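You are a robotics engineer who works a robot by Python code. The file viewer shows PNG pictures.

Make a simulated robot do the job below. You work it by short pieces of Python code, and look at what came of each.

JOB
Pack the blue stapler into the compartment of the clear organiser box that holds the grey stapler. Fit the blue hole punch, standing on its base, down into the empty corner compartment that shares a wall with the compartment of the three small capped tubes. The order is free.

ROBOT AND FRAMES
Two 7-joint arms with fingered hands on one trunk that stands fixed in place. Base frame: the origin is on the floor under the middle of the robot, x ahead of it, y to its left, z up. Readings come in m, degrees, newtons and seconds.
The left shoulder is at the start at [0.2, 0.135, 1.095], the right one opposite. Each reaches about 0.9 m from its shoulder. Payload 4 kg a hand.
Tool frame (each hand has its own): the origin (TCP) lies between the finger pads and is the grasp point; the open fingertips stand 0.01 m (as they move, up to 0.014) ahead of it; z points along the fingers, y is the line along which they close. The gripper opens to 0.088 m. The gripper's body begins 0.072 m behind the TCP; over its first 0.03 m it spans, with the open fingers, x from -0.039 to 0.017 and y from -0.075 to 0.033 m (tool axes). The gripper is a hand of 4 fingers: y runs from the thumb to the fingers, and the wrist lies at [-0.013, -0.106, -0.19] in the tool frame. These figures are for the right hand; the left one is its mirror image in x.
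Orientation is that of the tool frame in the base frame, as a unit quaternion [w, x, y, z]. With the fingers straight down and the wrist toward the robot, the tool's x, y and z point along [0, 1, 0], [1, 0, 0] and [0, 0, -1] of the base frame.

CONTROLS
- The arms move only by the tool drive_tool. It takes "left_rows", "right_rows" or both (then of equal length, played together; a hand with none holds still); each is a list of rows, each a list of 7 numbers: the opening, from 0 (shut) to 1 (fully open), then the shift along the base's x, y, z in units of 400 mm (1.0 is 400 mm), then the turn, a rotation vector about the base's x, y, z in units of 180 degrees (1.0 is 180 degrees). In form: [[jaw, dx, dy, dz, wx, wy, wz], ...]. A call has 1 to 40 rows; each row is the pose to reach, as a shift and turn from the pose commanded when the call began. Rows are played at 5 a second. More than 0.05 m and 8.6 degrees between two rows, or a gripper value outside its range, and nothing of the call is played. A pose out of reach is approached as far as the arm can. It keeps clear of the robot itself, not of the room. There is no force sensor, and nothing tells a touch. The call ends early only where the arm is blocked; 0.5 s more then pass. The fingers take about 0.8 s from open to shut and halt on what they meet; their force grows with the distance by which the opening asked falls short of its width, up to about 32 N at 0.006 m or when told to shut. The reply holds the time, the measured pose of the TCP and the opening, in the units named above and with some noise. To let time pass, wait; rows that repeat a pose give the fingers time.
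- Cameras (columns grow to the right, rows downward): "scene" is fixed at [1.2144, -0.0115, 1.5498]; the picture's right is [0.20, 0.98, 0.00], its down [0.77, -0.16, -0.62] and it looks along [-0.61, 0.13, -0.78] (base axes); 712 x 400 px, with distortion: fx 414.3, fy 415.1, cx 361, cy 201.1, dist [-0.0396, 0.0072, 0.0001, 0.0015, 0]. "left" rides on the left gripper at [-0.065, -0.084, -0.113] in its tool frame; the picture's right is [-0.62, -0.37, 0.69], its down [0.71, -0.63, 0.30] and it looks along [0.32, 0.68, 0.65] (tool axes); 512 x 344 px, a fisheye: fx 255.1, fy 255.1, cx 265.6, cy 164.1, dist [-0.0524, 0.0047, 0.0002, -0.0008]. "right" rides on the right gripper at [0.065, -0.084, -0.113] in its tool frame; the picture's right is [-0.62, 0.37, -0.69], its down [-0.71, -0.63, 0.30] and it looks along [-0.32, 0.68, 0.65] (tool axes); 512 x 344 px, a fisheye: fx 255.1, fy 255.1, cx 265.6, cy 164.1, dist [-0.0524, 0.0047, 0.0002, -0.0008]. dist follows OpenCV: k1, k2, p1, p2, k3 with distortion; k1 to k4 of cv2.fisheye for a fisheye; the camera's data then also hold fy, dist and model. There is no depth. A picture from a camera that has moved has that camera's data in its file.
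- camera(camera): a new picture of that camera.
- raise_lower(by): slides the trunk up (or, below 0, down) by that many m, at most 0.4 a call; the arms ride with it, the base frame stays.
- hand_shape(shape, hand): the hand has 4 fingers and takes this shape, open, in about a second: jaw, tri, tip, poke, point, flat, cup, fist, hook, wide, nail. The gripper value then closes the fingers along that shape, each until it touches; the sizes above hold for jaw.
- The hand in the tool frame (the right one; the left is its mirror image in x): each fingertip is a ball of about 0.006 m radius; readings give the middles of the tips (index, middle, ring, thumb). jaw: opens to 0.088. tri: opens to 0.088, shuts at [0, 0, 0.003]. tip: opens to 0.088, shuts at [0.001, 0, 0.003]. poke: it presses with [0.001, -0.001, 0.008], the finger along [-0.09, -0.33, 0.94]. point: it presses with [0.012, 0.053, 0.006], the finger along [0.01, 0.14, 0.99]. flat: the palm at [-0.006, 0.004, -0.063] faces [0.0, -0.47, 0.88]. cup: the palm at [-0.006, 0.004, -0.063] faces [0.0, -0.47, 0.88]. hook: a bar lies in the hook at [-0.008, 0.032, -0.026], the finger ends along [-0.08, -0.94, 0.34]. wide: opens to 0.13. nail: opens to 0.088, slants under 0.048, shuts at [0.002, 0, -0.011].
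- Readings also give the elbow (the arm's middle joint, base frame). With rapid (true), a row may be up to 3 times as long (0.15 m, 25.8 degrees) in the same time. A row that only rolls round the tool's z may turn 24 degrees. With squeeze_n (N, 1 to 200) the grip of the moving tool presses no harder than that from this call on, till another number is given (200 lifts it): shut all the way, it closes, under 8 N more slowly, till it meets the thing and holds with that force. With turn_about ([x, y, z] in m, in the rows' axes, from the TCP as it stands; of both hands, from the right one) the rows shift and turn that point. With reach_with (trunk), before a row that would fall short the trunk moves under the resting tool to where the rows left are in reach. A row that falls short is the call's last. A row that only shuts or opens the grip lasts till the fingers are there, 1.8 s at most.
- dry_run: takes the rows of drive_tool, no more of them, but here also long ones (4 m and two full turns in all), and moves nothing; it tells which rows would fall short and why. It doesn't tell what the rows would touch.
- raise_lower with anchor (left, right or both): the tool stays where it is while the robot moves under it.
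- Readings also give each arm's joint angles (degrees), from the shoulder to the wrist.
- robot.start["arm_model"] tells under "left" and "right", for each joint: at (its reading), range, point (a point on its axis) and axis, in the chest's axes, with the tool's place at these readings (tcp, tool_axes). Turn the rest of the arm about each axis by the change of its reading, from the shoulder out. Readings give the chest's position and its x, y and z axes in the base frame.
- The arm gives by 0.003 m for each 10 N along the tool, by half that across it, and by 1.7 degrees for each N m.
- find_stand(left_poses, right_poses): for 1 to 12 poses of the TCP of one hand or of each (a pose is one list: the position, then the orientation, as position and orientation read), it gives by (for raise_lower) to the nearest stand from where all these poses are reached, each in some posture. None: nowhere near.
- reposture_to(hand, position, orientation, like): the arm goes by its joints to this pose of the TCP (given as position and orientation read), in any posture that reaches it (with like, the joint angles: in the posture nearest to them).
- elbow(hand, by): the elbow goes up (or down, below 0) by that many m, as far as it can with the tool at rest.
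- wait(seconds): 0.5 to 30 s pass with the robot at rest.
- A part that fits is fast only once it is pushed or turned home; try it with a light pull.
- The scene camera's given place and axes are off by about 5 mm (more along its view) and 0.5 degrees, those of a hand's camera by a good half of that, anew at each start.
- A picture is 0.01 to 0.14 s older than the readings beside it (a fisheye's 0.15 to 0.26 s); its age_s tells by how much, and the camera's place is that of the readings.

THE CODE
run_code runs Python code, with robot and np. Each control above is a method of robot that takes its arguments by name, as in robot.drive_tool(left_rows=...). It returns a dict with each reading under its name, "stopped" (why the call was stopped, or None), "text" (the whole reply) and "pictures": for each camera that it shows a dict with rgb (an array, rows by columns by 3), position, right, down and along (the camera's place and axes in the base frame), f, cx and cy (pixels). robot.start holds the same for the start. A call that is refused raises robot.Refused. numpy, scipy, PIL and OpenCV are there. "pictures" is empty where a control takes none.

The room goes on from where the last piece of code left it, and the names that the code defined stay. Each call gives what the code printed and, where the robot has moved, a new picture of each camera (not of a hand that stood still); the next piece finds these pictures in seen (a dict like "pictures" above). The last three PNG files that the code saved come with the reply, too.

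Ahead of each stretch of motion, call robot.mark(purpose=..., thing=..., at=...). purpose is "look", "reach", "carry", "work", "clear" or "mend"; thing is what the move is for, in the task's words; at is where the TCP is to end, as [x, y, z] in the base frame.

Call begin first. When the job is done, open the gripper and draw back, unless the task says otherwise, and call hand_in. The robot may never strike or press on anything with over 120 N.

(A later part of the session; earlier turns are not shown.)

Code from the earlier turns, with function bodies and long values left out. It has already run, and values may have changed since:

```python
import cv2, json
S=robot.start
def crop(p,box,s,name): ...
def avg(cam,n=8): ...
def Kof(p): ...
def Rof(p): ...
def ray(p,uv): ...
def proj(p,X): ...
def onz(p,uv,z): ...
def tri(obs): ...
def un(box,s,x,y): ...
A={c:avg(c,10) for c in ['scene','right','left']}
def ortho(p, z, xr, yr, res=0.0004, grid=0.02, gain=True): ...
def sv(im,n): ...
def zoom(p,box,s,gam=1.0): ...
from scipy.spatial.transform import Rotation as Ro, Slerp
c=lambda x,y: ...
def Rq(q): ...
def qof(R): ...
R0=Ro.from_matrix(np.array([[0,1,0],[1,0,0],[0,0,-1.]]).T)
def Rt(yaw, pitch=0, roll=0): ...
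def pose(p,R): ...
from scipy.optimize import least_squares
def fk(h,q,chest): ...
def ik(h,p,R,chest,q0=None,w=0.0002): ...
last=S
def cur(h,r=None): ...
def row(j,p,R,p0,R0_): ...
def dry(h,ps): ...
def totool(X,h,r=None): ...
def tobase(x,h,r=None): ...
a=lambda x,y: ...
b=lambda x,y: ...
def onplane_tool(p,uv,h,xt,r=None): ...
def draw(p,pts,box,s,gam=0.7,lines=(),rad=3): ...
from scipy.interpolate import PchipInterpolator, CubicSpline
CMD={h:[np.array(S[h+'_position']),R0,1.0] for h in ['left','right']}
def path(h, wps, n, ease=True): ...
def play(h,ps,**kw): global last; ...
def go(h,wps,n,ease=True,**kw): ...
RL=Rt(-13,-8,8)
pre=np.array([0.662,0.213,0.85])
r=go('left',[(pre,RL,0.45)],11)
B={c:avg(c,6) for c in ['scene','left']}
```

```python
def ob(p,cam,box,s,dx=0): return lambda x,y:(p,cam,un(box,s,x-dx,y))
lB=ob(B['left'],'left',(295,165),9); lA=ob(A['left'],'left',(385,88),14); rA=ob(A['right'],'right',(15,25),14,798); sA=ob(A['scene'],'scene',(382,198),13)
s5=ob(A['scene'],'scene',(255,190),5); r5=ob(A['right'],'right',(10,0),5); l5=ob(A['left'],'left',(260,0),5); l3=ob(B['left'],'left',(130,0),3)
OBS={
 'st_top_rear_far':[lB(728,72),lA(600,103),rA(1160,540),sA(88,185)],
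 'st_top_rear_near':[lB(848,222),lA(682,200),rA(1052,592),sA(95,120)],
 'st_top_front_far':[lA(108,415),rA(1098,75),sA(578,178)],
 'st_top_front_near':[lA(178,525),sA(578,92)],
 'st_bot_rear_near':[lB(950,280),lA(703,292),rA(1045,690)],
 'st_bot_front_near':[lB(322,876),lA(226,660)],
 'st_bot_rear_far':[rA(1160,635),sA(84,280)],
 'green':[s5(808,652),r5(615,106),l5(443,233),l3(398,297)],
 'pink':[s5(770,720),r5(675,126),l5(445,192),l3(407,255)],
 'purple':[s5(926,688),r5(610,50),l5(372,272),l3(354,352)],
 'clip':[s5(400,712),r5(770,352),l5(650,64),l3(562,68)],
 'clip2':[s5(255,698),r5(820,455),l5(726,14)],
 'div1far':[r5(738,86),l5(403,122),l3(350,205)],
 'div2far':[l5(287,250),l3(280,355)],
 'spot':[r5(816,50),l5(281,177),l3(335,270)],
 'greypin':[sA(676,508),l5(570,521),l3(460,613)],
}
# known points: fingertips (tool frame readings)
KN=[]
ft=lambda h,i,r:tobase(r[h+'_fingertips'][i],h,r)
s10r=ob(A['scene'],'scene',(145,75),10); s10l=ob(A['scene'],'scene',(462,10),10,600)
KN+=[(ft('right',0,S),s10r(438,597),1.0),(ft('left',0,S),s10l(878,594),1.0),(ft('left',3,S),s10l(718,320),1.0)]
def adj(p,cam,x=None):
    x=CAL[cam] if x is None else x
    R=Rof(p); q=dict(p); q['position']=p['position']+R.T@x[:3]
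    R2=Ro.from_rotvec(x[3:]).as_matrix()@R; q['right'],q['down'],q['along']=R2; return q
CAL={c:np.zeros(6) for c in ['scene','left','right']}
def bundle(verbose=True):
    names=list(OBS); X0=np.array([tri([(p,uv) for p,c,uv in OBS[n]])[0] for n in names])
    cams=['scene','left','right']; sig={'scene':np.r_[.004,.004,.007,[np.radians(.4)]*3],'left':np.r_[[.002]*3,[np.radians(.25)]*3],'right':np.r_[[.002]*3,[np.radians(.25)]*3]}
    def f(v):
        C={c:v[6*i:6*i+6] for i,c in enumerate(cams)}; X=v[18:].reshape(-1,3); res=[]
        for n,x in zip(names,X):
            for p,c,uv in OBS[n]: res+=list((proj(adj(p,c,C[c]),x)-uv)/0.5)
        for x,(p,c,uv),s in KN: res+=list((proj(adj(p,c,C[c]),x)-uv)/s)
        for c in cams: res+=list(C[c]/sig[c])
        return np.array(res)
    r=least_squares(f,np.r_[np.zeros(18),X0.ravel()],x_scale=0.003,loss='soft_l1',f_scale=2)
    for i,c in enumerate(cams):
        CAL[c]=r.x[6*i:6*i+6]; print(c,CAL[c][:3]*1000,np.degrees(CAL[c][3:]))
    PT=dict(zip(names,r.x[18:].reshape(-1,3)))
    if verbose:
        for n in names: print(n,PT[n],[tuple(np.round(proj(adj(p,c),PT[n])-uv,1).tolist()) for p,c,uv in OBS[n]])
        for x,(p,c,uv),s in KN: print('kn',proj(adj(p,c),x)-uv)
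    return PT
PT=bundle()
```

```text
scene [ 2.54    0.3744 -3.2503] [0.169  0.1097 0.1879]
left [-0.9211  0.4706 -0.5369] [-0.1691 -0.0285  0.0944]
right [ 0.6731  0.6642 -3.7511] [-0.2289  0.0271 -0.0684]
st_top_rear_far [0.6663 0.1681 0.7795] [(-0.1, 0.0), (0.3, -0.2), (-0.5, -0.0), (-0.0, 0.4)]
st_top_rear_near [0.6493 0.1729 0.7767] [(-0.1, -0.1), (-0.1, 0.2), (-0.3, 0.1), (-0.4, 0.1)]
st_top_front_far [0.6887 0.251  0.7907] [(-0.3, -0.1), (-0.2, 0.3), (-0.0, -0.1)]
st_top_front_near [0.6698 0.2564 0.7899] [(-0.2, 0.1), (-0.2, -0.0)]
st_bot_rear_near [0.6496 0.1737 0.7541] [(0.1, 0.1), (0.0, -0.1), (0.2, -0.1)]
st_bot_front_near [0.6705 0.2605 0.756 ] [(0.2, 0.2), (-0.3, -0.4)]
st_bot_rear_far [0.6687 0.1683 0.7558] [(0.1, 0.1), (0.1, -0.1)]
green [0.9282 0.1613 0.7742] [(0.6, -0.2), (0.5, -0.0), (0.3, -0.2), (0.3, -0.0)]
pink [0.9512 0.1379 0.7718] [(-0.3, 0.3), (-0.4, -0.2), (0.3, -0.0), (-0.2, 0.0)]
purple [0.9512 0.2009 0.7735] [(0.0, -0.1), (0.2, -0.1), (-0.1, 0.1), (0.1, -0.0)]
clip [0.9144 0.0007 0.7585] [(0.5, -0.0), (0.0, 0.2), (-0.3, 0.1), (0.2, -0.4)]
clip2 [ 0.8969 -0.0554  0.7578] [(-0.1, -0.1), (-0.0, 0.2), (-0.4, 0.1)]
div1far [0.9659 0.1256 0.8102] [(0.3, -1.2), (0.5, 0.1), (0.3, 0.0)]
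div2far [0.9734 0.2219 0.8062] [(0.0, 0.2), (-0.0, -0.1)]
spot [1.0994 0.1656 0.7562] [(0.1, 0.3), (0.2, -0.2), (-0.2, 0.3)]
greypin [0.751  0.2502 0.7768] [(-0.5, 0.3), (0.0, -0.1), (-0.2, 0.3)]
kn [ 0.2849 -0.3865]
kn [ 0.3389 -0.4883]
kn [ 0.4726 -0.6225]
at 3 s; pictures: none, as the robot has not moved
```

```python
def rrect(x0,x1,y0,y1,z,r):
    P=[]
    for cx,cy,a0 in [(x1-r,y1-r,0),(x0+r,y1-r,90),(x0+r,y0+r,180),(x1-r,y0+r,270)]:
        for t in np.radians(np.linspace(a0,a0+90,5)): P.append([cx+r*np.cos(t),cy+r*np.sin(t),z])
    return P+[P[0]]
def od(p,cam,z,xr,yr,res=0.0004): return ortho(adj(p,cam),z,xr,yr,res)
xr=(0.66,1.0); yr=(-0.02,0.35)
sv(np.hstack([od(A['scene'],'scene',0.812,xr,yr),od(B['left'],'left',0.812,xr,yr)]),'a.png')
sv(np.hstack([od(A['left'],'left',0.812,xr,yr),od(A['right'],'right',0.812,xr,yr)]),'b.png')
lB3=adj(B['left'],'left')
for nm,uv,xt in [('tip',(415,520),-.005),('dip',(378,492),-.006),('pip',(310,440),-.008),('pip back',(322,412),-.008),('mcp',(170,400),-.01),('th tip',(522,735),0),('th ip',(480,745),0),('th mcp',(365,745),0),('th mcp back',(345,800),0),('th base',(115,580),0)]:
    print(nm,onplane_tool(lB3,l3(*uv)[2],'left',xt))
```

```text
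tip [-0.005   0.03    0.0014]
dip [-0.006   0.0336 -0.0093]
pip [-0.008   0.0392 -0.0282]
pip back [-0.008   0.0563 -0.0185]
mcp [-0.01    0.026  -0.0656]
th tip [ 0.     -0.0254  0.0055]
th ip [ 0.     -0.029  -0.0097]
th mcp [ 0.     -0.0316 -0.0379]
th mcp back [ 0.     -0.0416 -0.0461]
th base [ 0.     -0.0105 -0.0745]
at 3 s; pictures: a.png, b.png
```

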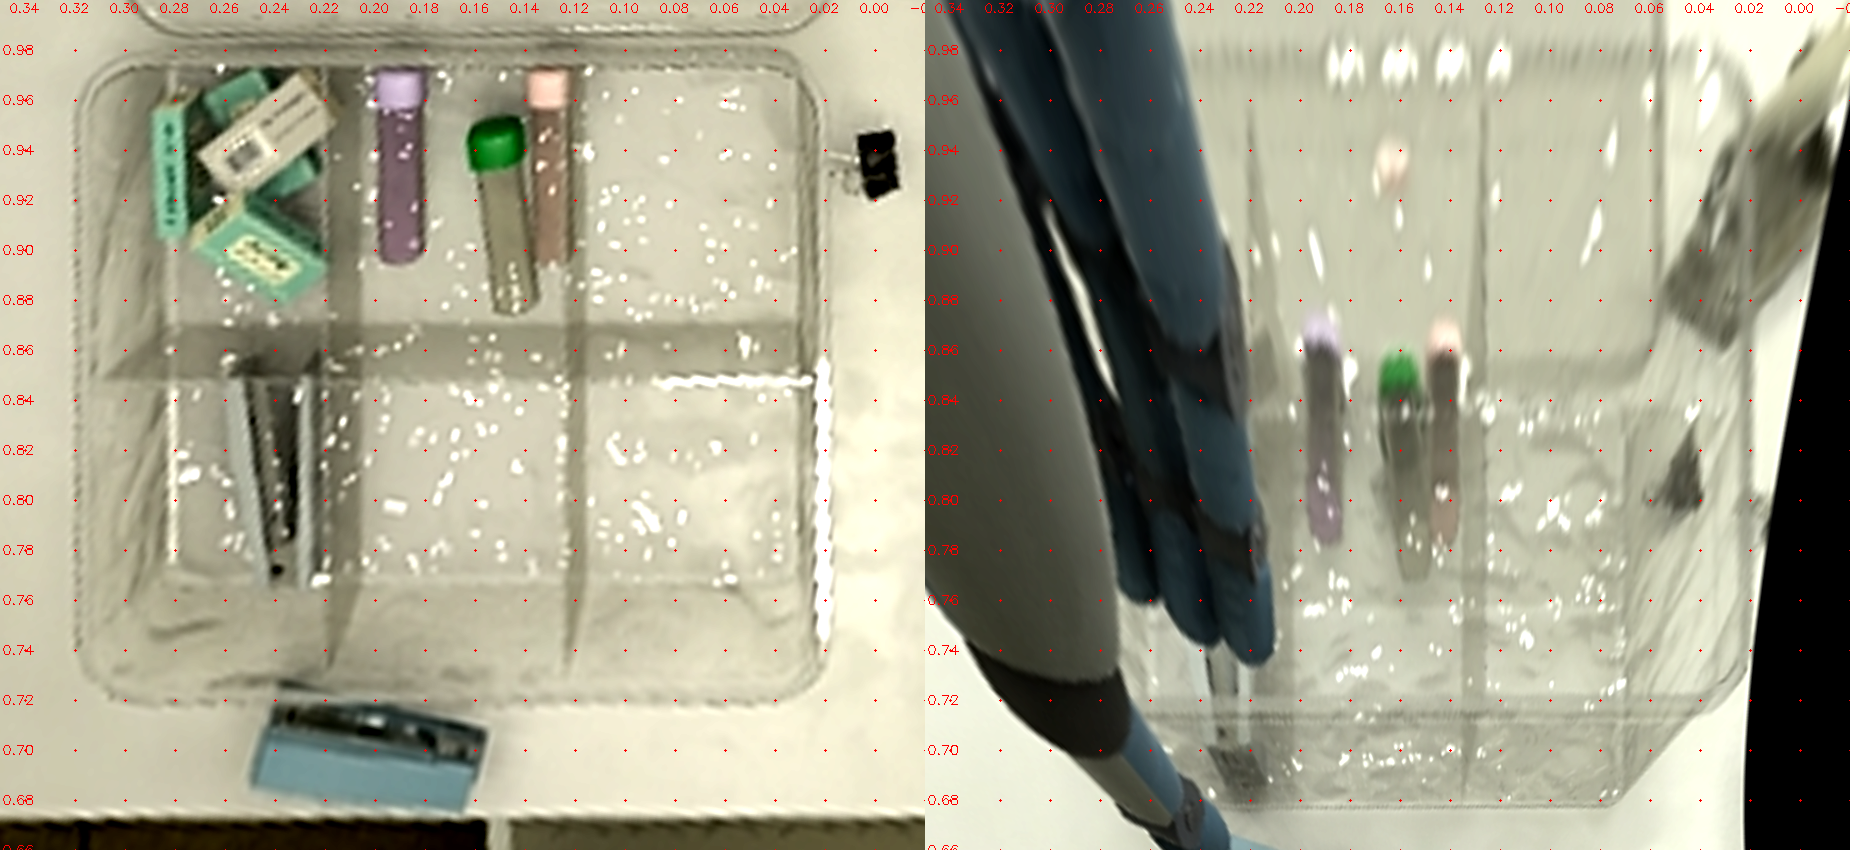

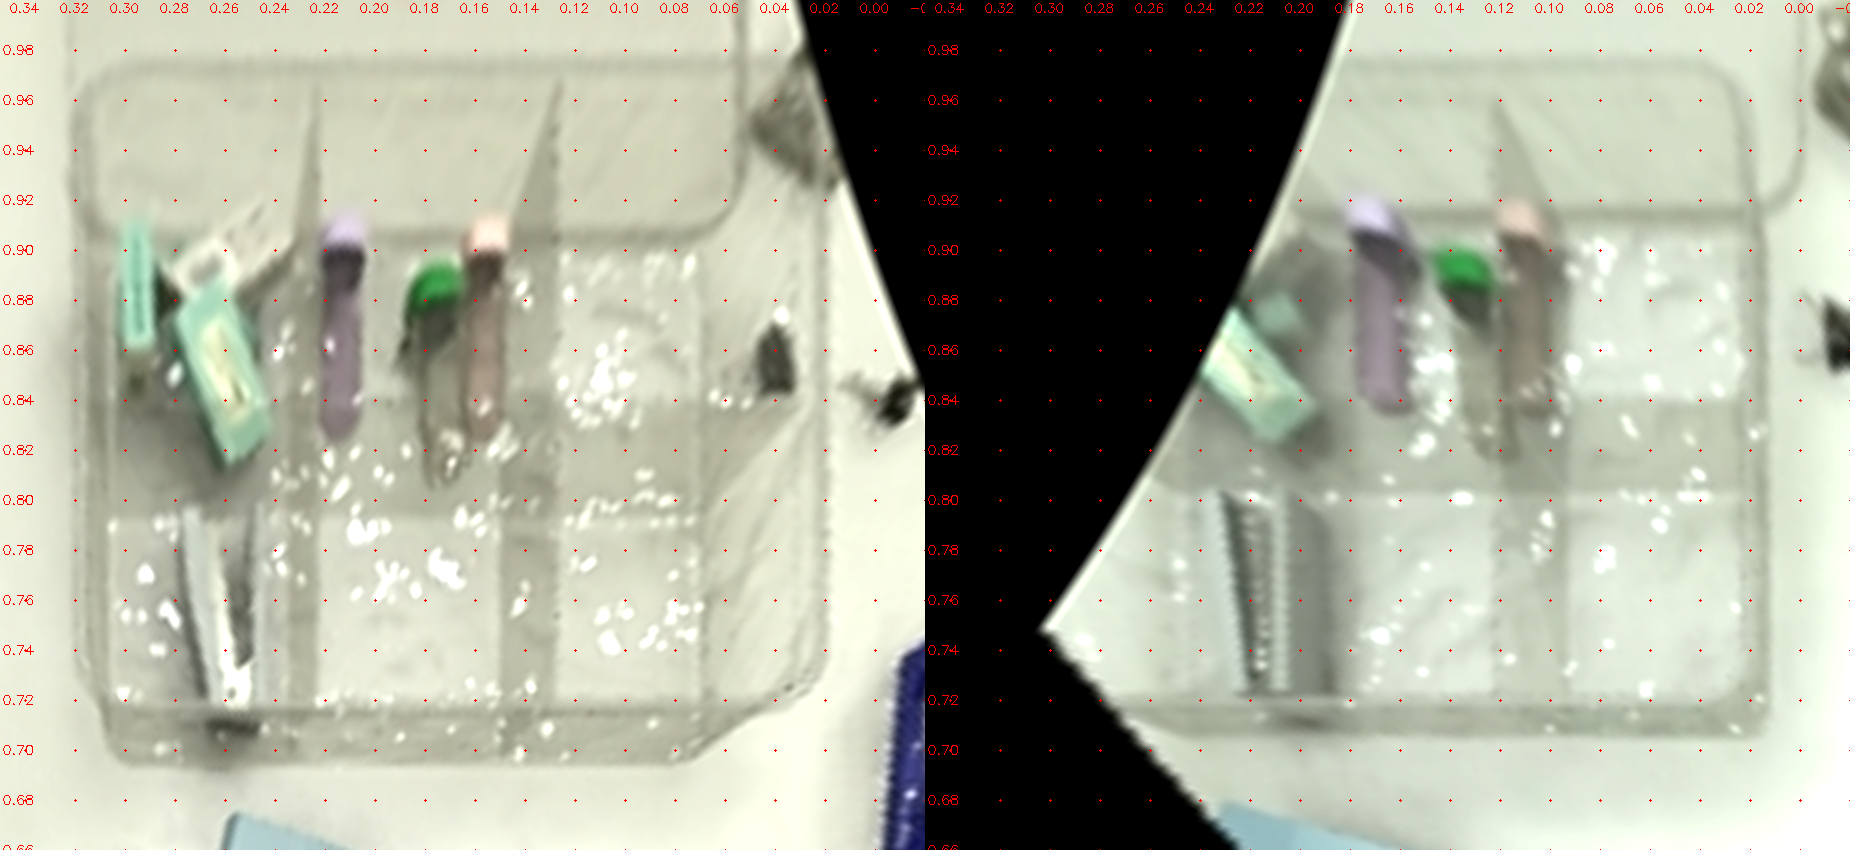

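```python
def planeview(p,O,U,V,ur,vr,res=0.0001,grid=0.01,gam=0.7):
    us=np.arange(ur[0],ur[1],res); vs=np.arange(vr[1],vr[0],-res)
    VV,UU=np.meshgrid(vs,us,indexing='ij'); P=np.array(O)+UU.reshape(-1,1)*np.array(U)+VV.reshape(-1,1)*np.array(V)
    uv=proj(p,P).reshape(UU.shape+(2,)).astype(np.float32)
    im=cv2.remap(p['rgb'],uv[...,0],uv[...,1],cv2.INTER_CUBIC); im=np.ascontiguousarray((255*(im/255.)**gam).astype(np.uint8))
    for v in np.arange(np.ceil(vr[0]/grid)*grid,vr[1],grid):
        r=int(round((vr[1]-v)/res)); cv2.putText(im,'%.0f'%(v*1000),(2,r+4),0,0.45,(255,0,0),1)
        for u in np.arange(np.ceil(ur[0]/grid)*grid,ur[1],grid): cv2.circle(im,(int(round((u-ur[0])/res)),r),2,(255,0,0),-1)
    for u in np.arange(np.ceil(ur[0]/grid)*grid,ur[1],grid): cv2.putText(im,'%.0f'%(u*1000),(int(round((u-ur[0])/res))-10,12),0,0.45,(255,0,0),1)
    return im
U=np.array([0.235,0.972,0]); Z=np.array([0,0,1.]); O=np.array([0.6495,0.1735,0])
i1=planeview(lB3,O,U,Z,(-0.01,0.10),(0.745,0.80))
i2=planeview(adj(A['scene'],'scene'),O+0.019*np.array([0.972,-0.235,0]),U,Z,(-0.01,0.10),(0.745,0.80))
sv(np.vstack([i1,i2]),'a.png')
X=np.array([1.,0,0]);Y=np.array([0,1.,0])
ims=[planeview(adj(p,c),[0,0,0.777],-Y,X,(-0.33,-0.21),(0.715,0.865),0.0002) for p,c in [(A['scene'],'scene'),(A['left'],'left'),(A['right'],'right')]]
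sv(np.hstack(ims),'b.png')
ims=[planeview(adj(p,c),[0,0,0.756],-Y,X,(-0.33,-0.21),(0.715,0.865),0.0002) for p,c in [(A['scene'],'scene'),(A['left'],'left'),(A['right'],'right')]]
sv(np.hstack(ims),'c.png')
```

```text
at 3 s; pictures: a.png, b.png, c.png
```

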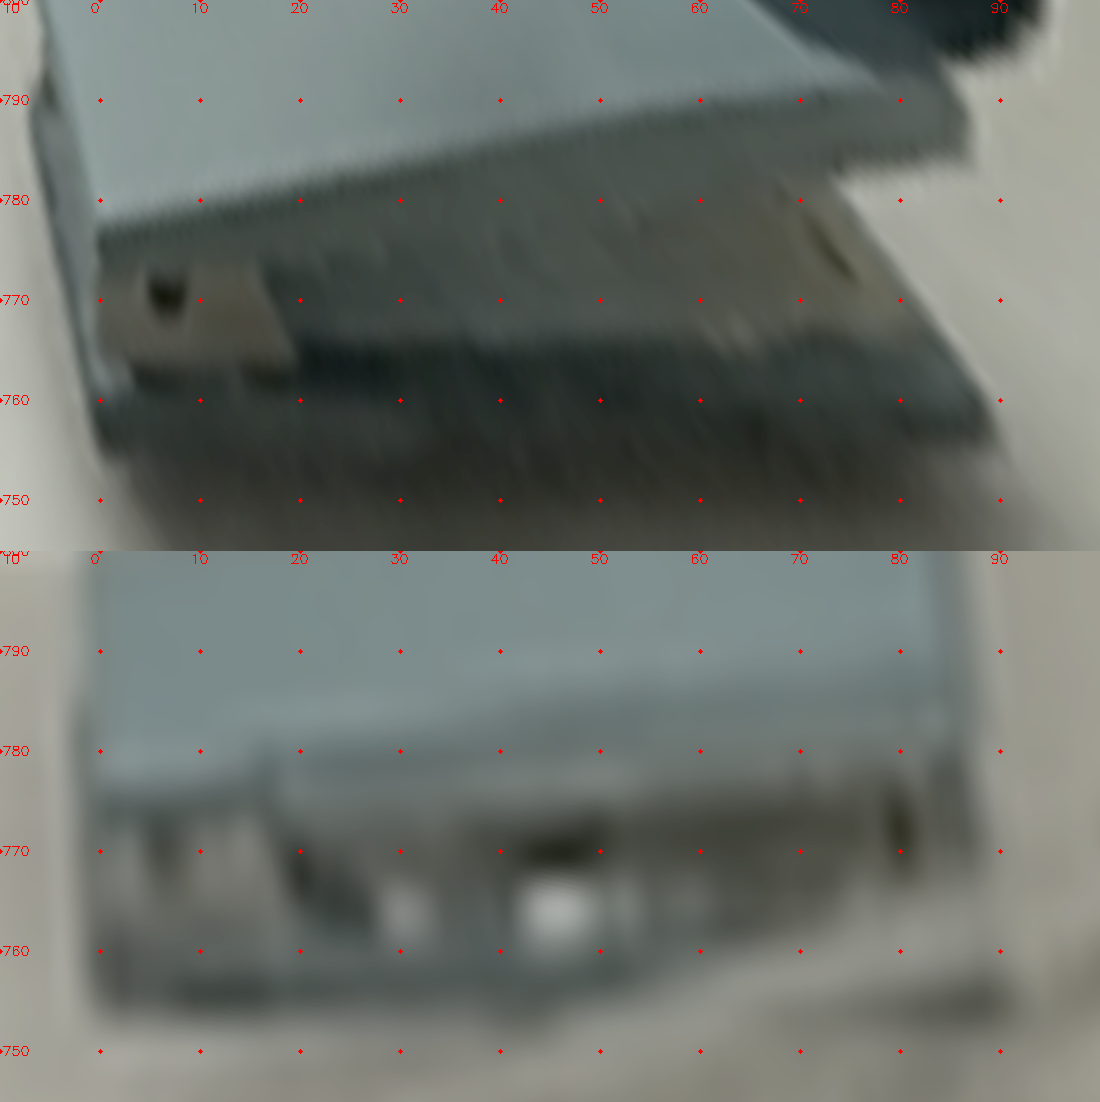

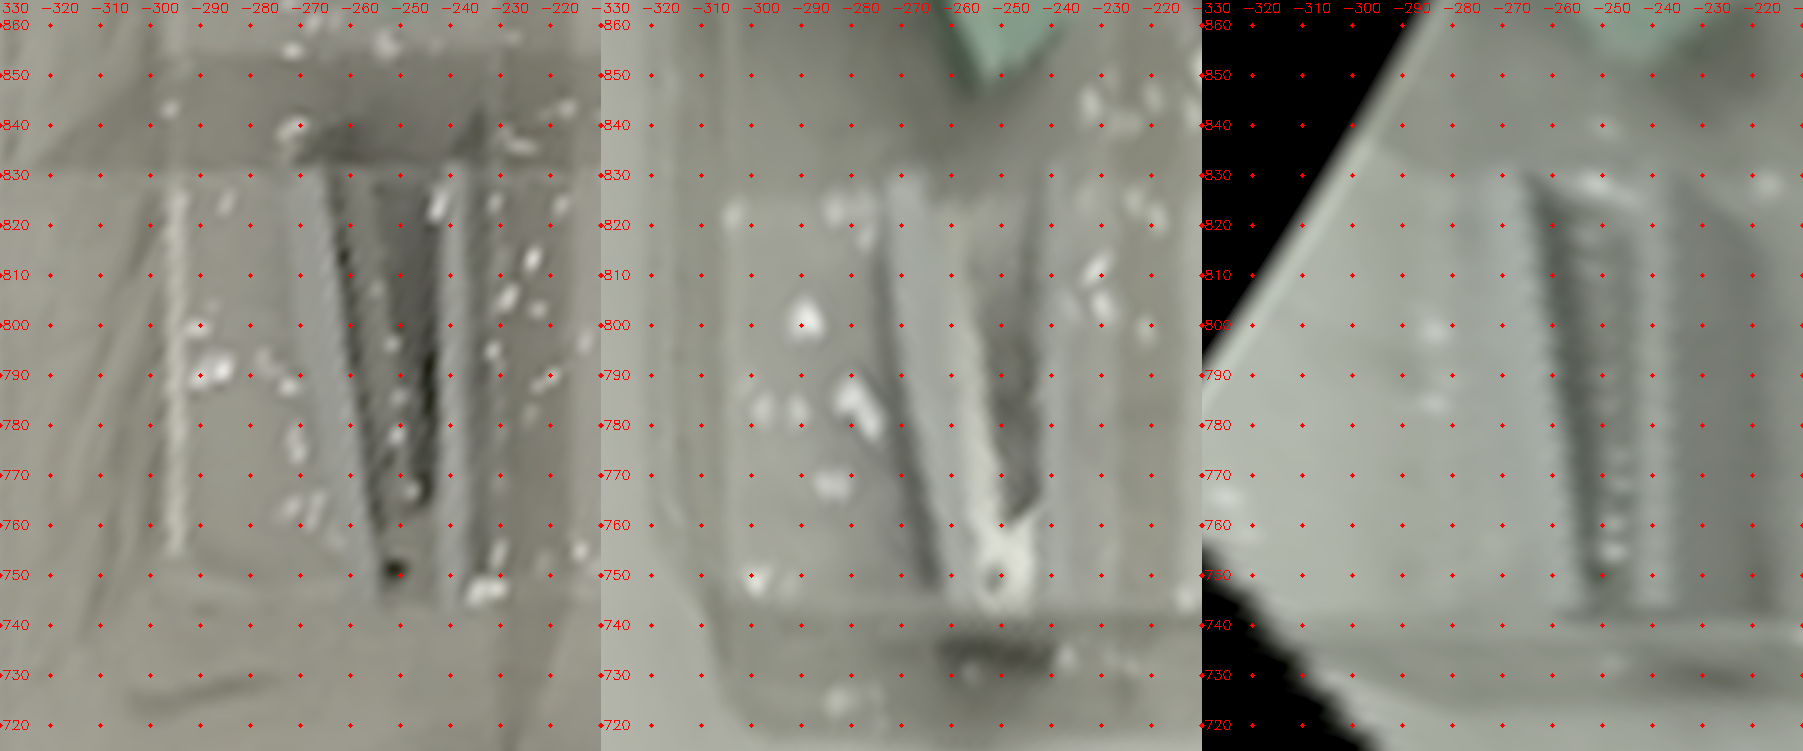

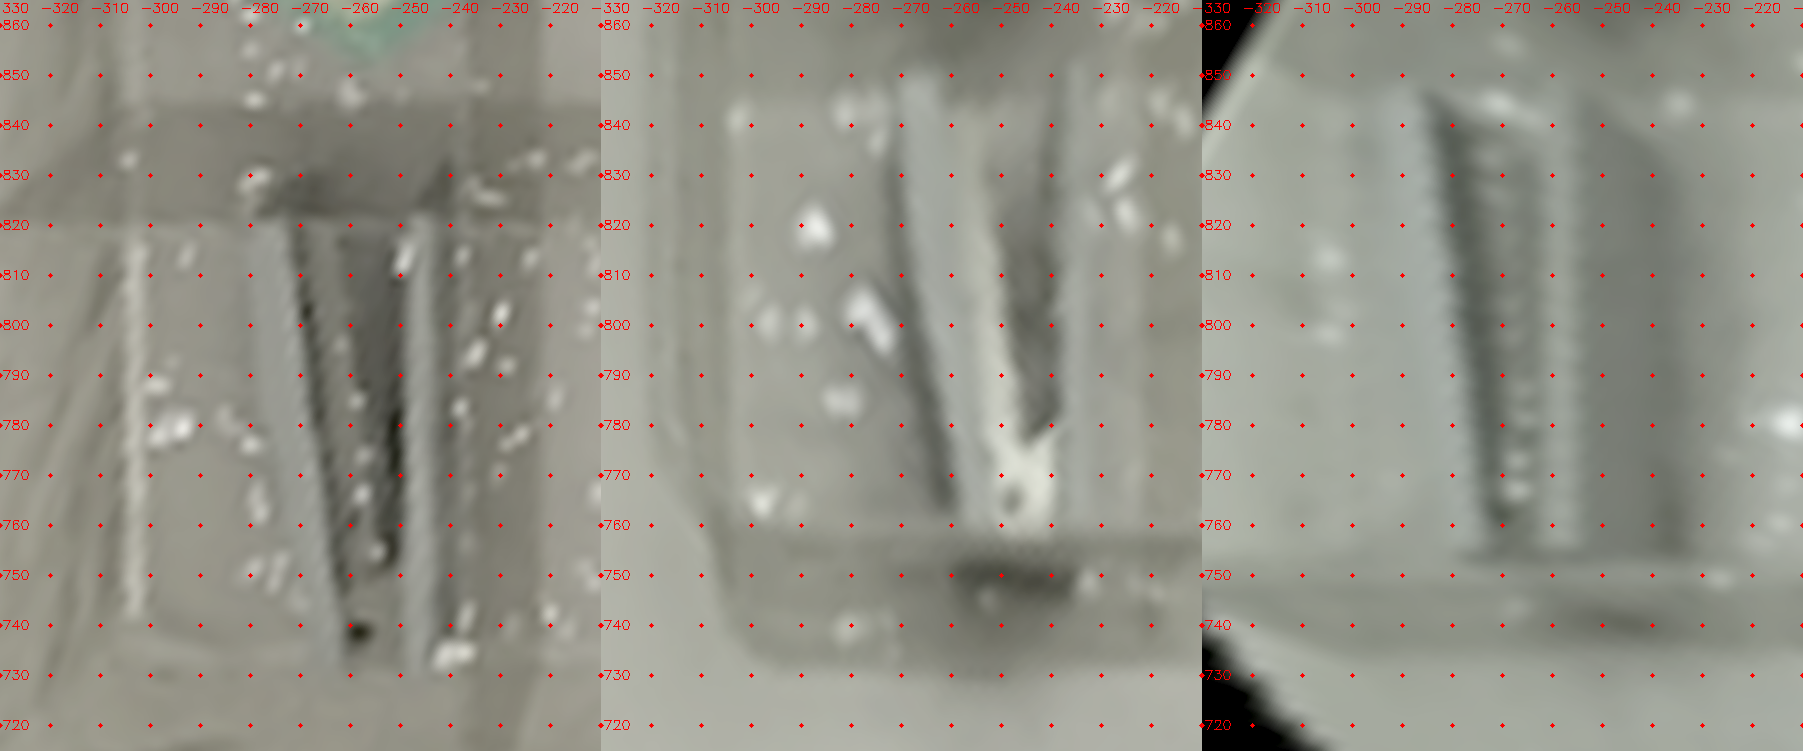

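```python
def dry(h,ps):
    p0,Rc,_=CMD[h]
    r=robot.dry_run(**{h+'_rows':[row(1,w[0],w[1],p0,Rc) for w in ps]}); print(r['text'])
RG=Rt(-13.6,-6,8); pg=np.array([0.6700,0.2174,0.783])
RP=Rt(-84,0,8); pp=np.array([0.792,0.281,0.786])
print(RG.as_matrix()); print(RP.as_matrix())
dry('left',[(pg,RG),(pg+[-0.004,0,0.07],RG),(pp+[0,0,0.075],RP),(pp,RP)])
```

```text
[[ 0.2187  0.9666  0.1333]
 [ 0.9659 -0.2339  0.1109]
 [ 0.1384  0.1045 -0.9848]]
[[ 0.9848  0.1045  0.1384]
 [ 0.1035 -0.9945  0.0145]
 [ 0.1392  0.     -0.9903]]
every row is in reach
left fingertips at the last pose, as now bent (base frame): [[0.789, 0.255, 0.782], [0.803, 0.257, 0.784], [0.816, 0.257, 0.789], [0.789, 0.307, 0.784]]
at 3 s; pictures: scene
```

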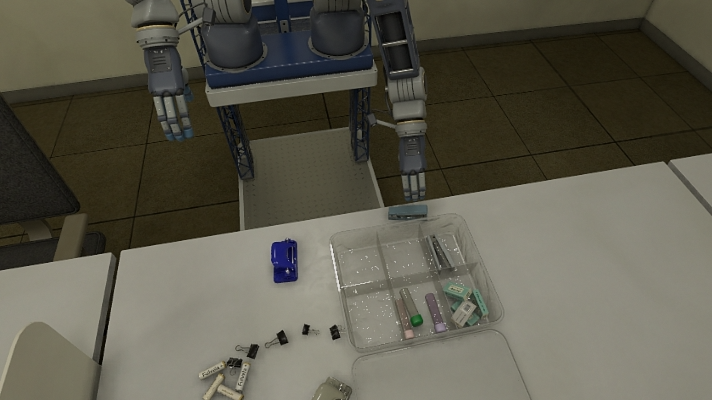

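```python
RG=Rt(-13.6,-6,5); pg=np.array([0.6710,0.2168,0.783])
robot.mark(purpose='reach',thing='blue stapler',at=[0.670,0.217,0.783])
r=go('left',[(pg+[-0.002,0,0.025],RG,0.39),(pg,RG,0.39)],7)
C={c:avg(c,5) for c in ['scene','left']}; rC=r
print(tobase(r['left_fingertips'],'left'))
sv(zoom(C['left'],(170,100,400,330),5,0.7),'a.png')
sv(zoom(C['scene'],(370,150,470,260),9,0.8),'b.png')
```

```text
stopped None t 5.2 pos [0.67   0.2177 0.7849] err [-0.001   0.0009  0.0019] ang [-0.02  0.06 -0.1 ] w 0.034
 tips [[-0.005, 0.0231, 0.0032], [0.009, 0.0226, 0.0029], [0.0228, 0.0242, 0.0], [0.0001, -0.0239, 0.0019]] q [-11.8, 60.5, -33.2, 124.4, 143.8, 56.1, -153.6] chest [0.2018, 0.0001, 1.0933]
[[0.6916 0.2076 0.7837]
 [0.6942 0.2213 0.7851]
 [0.6986 0.2341 0.7894]
 [0.6472 0.2235 0.7806]]
at 5 s; pictures: scene, left, a.png, b.png
```

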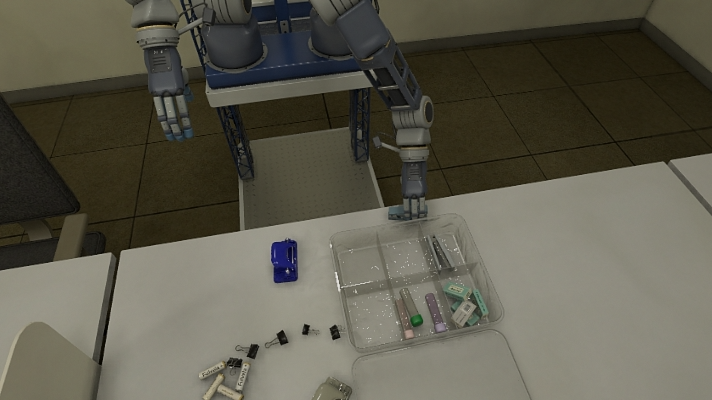

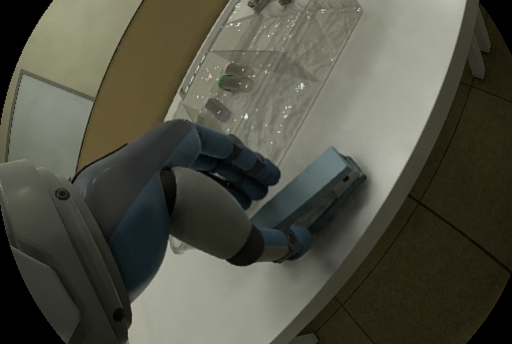

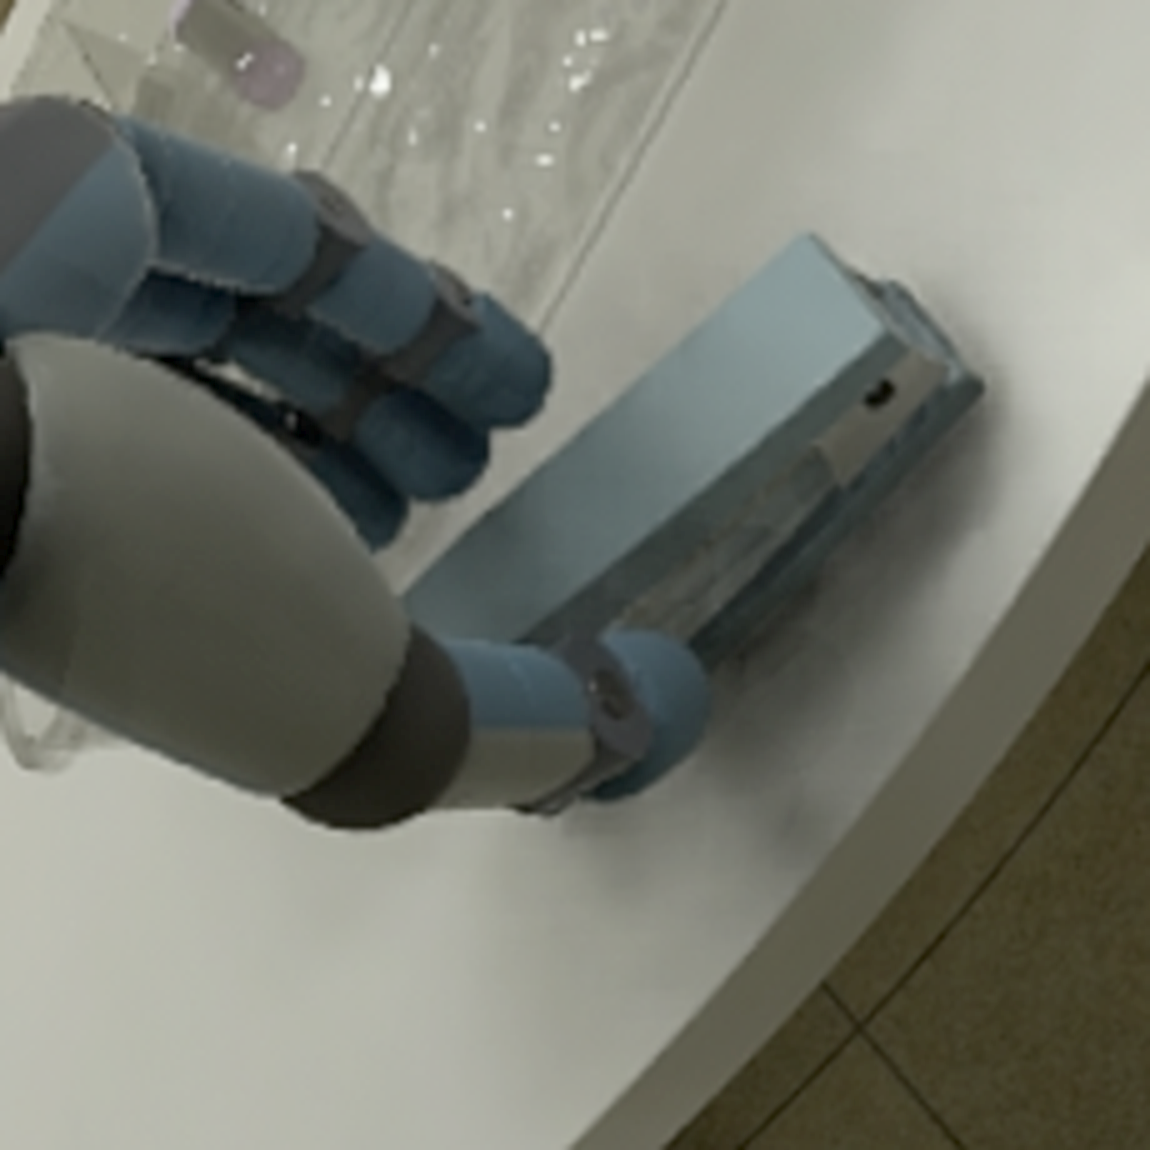

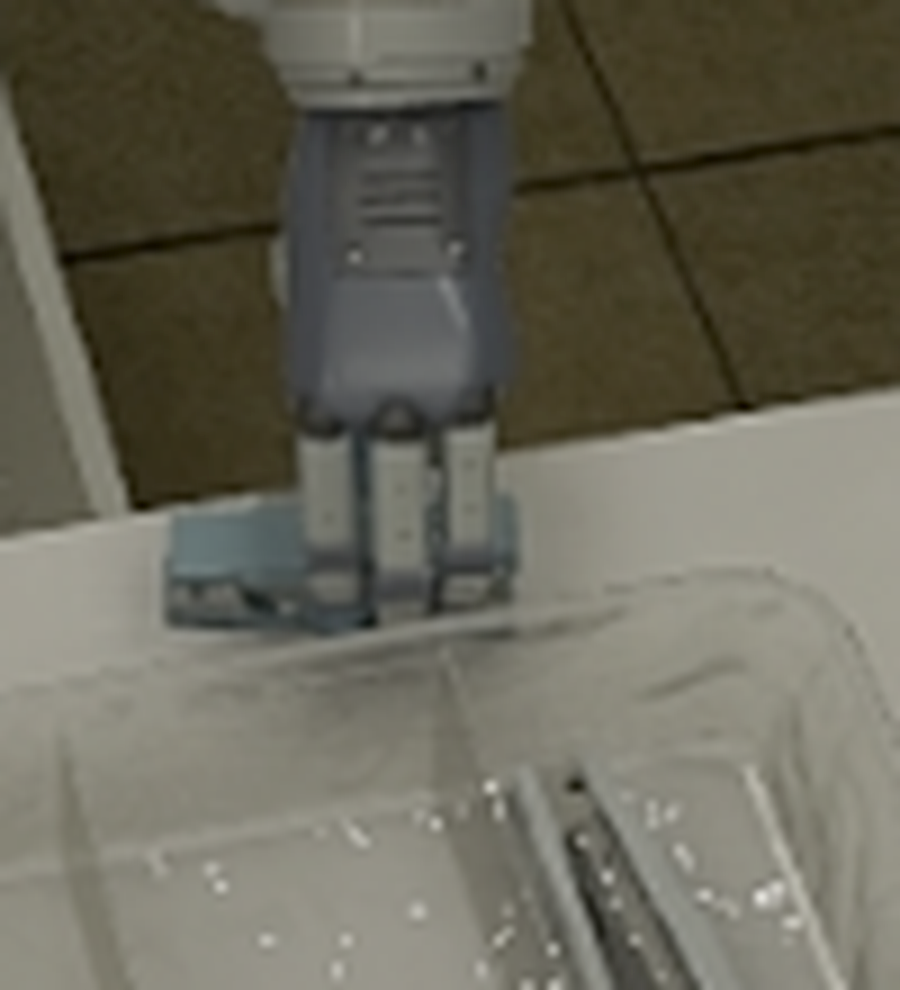

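```python
lC=ob(C['left'],'left',(170,100),5)
OBS['st_top_rear_far'].append(lC(810,233)); OBS['st_top_rear_near'].append(lC(890,328)); OBS['st_bot_rear_near'].append(lC(985,386))
OBS['st_pin']=[lB(825,295),lC(878,391)]
OBS['div2far'].append(lC(62,22))
PT=bundle()
def meas(h,n=8):
    rs=[robot.camera(camera='scene') for i in range(n)]
    if h+'_position' not in rs[0]: print(rs[0].keys()); return
    return np.mean([q[h+'_position'] for q in rs],0),np.std([q[h+'_position'] for q in rs],0),np.mean([q[h+'_width'] for q in rs]),np.mean([q[h+'_fingertips'] for q in rs],0)
print(meas('left'))
print(C['left']['position'],tobase([-0.065,-0.084,-0.113],'left'))
lC3=adj(C['left'],'left')
sv(planeview(lC3,O,U,Z,(-0.01,0.10),(0.745,0.80)),'a.png')
```

```text
scene [ 3.1672 -0.5039 -3.1983] [0.2249 0.1522 0.2303]
left [-3.8263 -1.4187 -2.7245] [ 0.0663 -0.21    0.1566]
right [ 1.117   0.7816 -3.4311] [-0.3907 -0.0511 -0.0168]
st_top_rear_far [0.6673 0.1677 0.7788] [(1.0, 0.7), (0.2, 0.4), (-0.3, 0.3), (-0.0, 1.0), (-0.9, -0.6)]
st_top_rear_near [0.6499 0.1722 0.7773] [(0.5, -0.1), (-0.2, 0.4), (-0.3, 0.1), (-0.5, 0.2), (-0.4, 0.0)]
st_top_front_far [0.6892 0.2505 0.7914] [(-0.3, -0.1), (-0.1, 0.2), (-0.1, -0.0)]
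st_top_front_near [0.6702 0.2559 0.7907] [(-0.2, 0.1), (-0.3, -0.0)]
st_bot_rear_near [0.65   0.1728 0.7551] [(0.6, -0.3), (-0.0, -0.1), (0.1, -0.1), (-0.3, 0.2)]
st_bot_front_near [0.6698 0.2603 0.7587] [(0.2, 0.2), (-0.4, -0.4)]
st_bot_rear_far [0.6693 0.1679 0.7564] [(0.1, 0.0), (0.1, -0.0)]
green [0.9286 0.1613 0.7758] [(0.7, -0.3), (0.5, -0.1), (0.2, -0.3), (0.5, 0.0)]
pink [0.9516 0.138  0.7734] [(-0.2, 0.2), (-0.4, -0.3), (0.2, -0.2), (-0.1, 0.1)]
purple [0.9515 0.2011 0.7749] [(0.1, -0.1), (0.2, -0.1), (-0.2, -0.1), (0.3, -0.1)]
clip [0.915  0.0007 0.7603] [(0.3, -0.1), (0.1, 0.2), (-0.4, 0.0), (0.3, -0.2)]
clip2 [ 0.8976 -0.0553  0.7594] [(-0.1, -0.1), (-0.0, 0.2), (-0.5, 0.2)]
div1far [0.9659 0.1259 0.8121] [(0.3, -1.4), (0.4, 0.0), (0.4, 0.1)]
div2far [0.9734 0.2231 0.8075] [(-0.2, 0.4), (0.1, 0.4), (-0.1, -0.6)]
spot [1.1    0.1662 0.7572] [(-0.0, 0.4), (0.0, -0.3), (-0.2, 0.3)]
greypin [0.7514 0.2503 0.7785] [(-0.3, 0.0), (-0.3, -0.2), (0.1, 0.2)]
st_pin [0.6536 0.1795 0.7684] [(0.2, -0.2), (-0.1, 0.1)]
kn [ 0.2854 -0.3956]
kn [ 0.5012 -0.43  ]
kn [ 0.6708 -0.6274]
dict_keys(['stopped', 'text', 'taken', 'pictures'])
None
[0.5601 0.1668 0.8808] [0.5604 0.1677 0.8826]
at 5 s; pictures: a.png
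```

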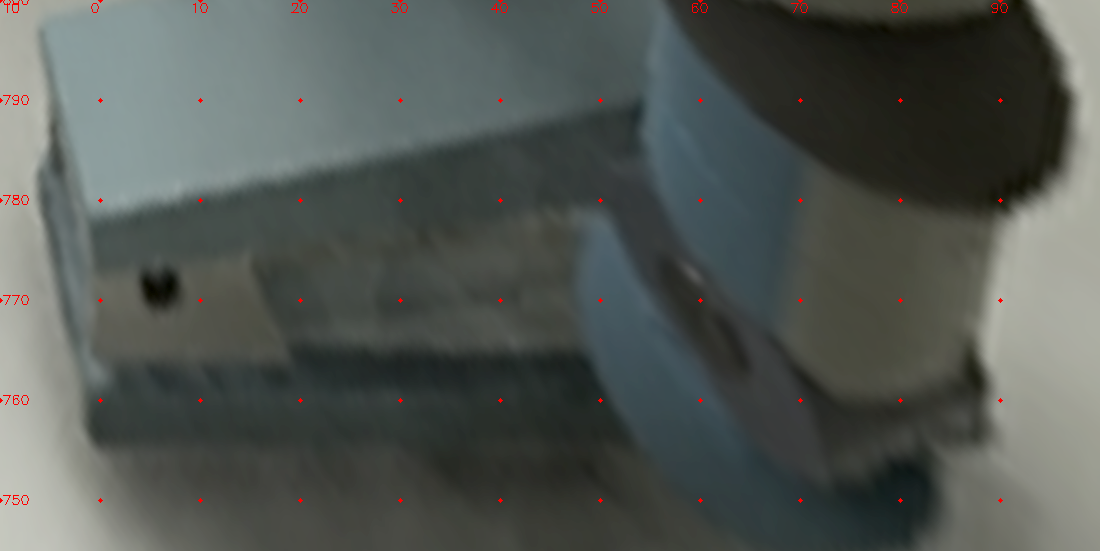

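```python
def tcp_from(p,h):
    # tool pose from the (averaged) camera pose
    sx=-1 if h=='left' else 1
    return p
r=play('left',[(pg,RG,0.0)],squeeze_n=12)
D={c:avg(c,5) for c in ['scene','left']}; rD=r
print(tobase(r['left_fingertips'],'left'))
sv(zoom(D['left'],(170,100,400,330),5,0.7),'a.png')
sv(zoom(D['scene'],(370,150,470,260),9,0.8),'b.png')
```

```text
stopped None t 6.7 pos [0.6697 0.2168 0.7845] err [-0.0013  0.      0.0015] ang [-0.02  0.06 -0.1 ] w 0.0146
 tips [[-0.0048, 0.0131, 0.0043], [0.0091, 0.0124, 0.0033], [0.0236, 0.0121, 0.0016], [-0.0007, -0.0149, 0.0025]] q [-11.8, 60.6, -33.1, 124.2, 143.9, 56.0, -153.5] chest [0.2018, 0.0001, 1.0935]
[[0.6818 0.2093 0.7812]
 [0.6841 0.2229 0.7833]
 [0.6869 0.2369 0.7862]
 [0.6554 0.2198 0.7804]]
at 7 s; pictures: scene, left, a.png, b.png
```

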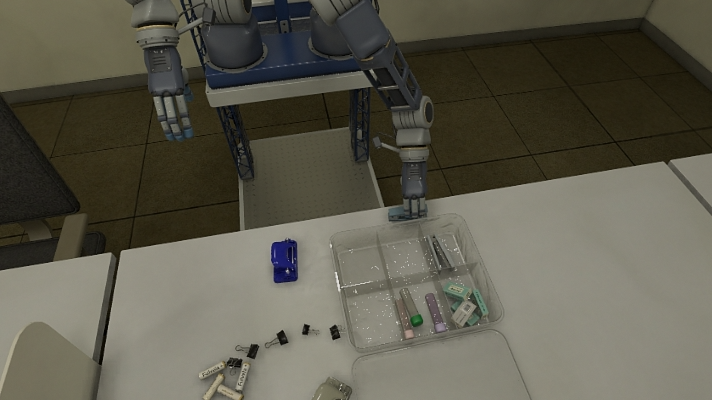

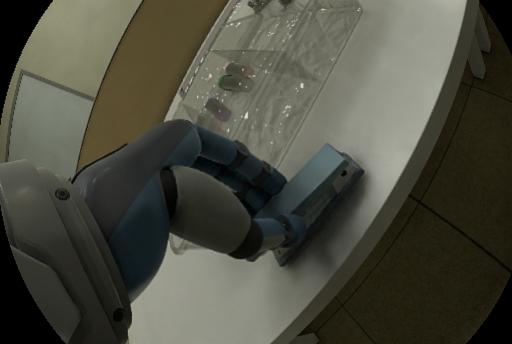

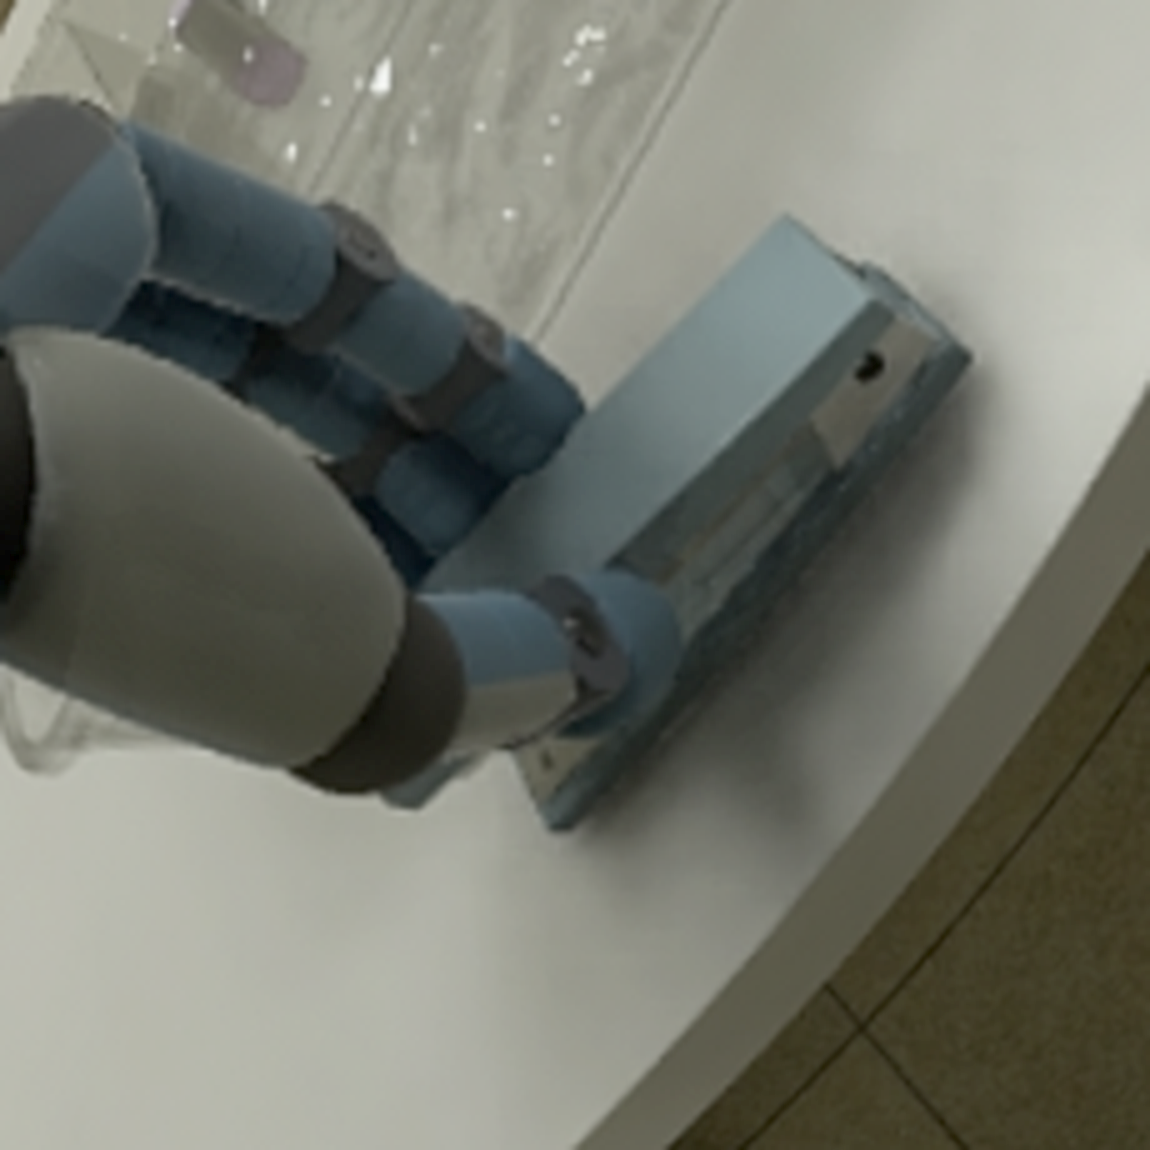

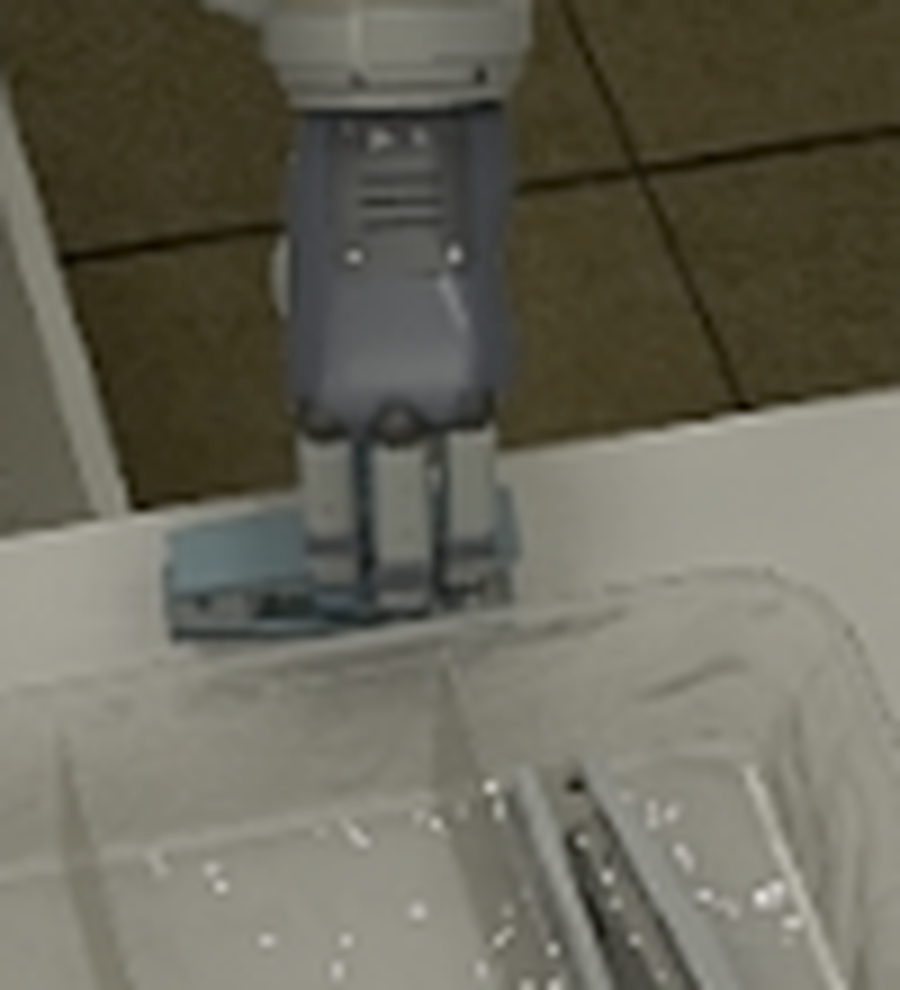

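```python
RP=Rt(-88,-2,5); pp=np.array([0.793,0.281,0.786])
ps=path('left',[(pg+[-0.003,0,0.04],RG,0),(pg+[0.004,0.003,0.075],Rt(-19,-6,5),0),(np.array([0.745,0.255,0.868]),Rt(-60,-4,5),0),(pp+[0,0,0.066],RP,0)],20)
for p,R,j in ps: print(p,np.degrees((R*RG.inv()).as_rotvec()).round(0))
dry('left',ps+[(pp,RP)])
robot.mark(purpose='carry',thing='blue stapler',at=[0.792,0.281,0.786])
r=play('left',ps)
E={c:avg(c,6) for c in ['scene','left']}; rE=r
sv(zoom(E['left'],(170,60,450,340),4,0.7),'a.png')
sv(zoom(E['scene'],(390,170,510,300),8,0.8),'b.png')
```

```text
[0.67   0.2168 0.7894] [ 0. -0.  0.]
[0.669  0.2168 0.7988] [ 0. -0.  0.]
[0.6682 0.2168 0.8107] [ 0. -0.  0.]
[0.668  0.2168 0.8242] [-0.  0. -0.]
[0.6696 0.2175 0.841 ] [-0.  0. -1.]
[0.6735 0.2191 0.8558] [ 0. -0. -4.]
[0.6788 0.2215 0.86  ] [ 0.  0. -8.]
[0.6871 0.2255 0.8626] [  0.   0. -13.]
[0.6981 0.231  0.8647] [  0.   0. -20.]
[0.7108 0.2374 0.8663] [  0.   1. -27.]
[0.7242 0.2442 0.8674] [  1.   1. -34.]
[0.7368 0.2507 0.8679] [  1.   1. -42.]
[0.7477 0.2564 0.8679] [  1.   2. -48.]
[0.7575 0.2616 0.8666] [  2.   2. -54.]
[0.7664 0.2664 0.8641] [  2.   2. -59.]
[0.7743 0.2707 0.8612] [  2.   2. -63.]
[0.7809 0.2743 0.8582] [  3.   2. -67.]
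[0.7863 0.2773 0.8555] [  3.   3. -70.]
[0.7904 0.2795 0.8534] [  3.   3. -73.]
[0.793 0.281 0.852] [  3.   3. -74.]
every row is in reach
left fingertips at the last pose, as now bent (base frame): [[0.788, 0.267, 0.782], [0.803, 0.269, 0.784], [0.815, 0.27, 0.787], [0.791, 0.296, 0.783]]
stopped None t 11.0 pos [0.7922 0.2819 0.8511] err [-0.0008  0.0009 -0.0009] ang [-0.03  0.1  -0.14] w 0.0138
 tips [[-0.0055, 0.0115, 0.0034], [0.0093, 0.0114, 0.003], [0.0237, 0.0124, 0.0007], [-0.0009, -0.0157, 0.0025]] q [9.8, 73.7, -34.5, 54.1, 70.3, 86.3, -140.3] chest [0.202, 0.0003, 1.0934]
at 11 s; pictures: scene, left, a.png, b.png
```

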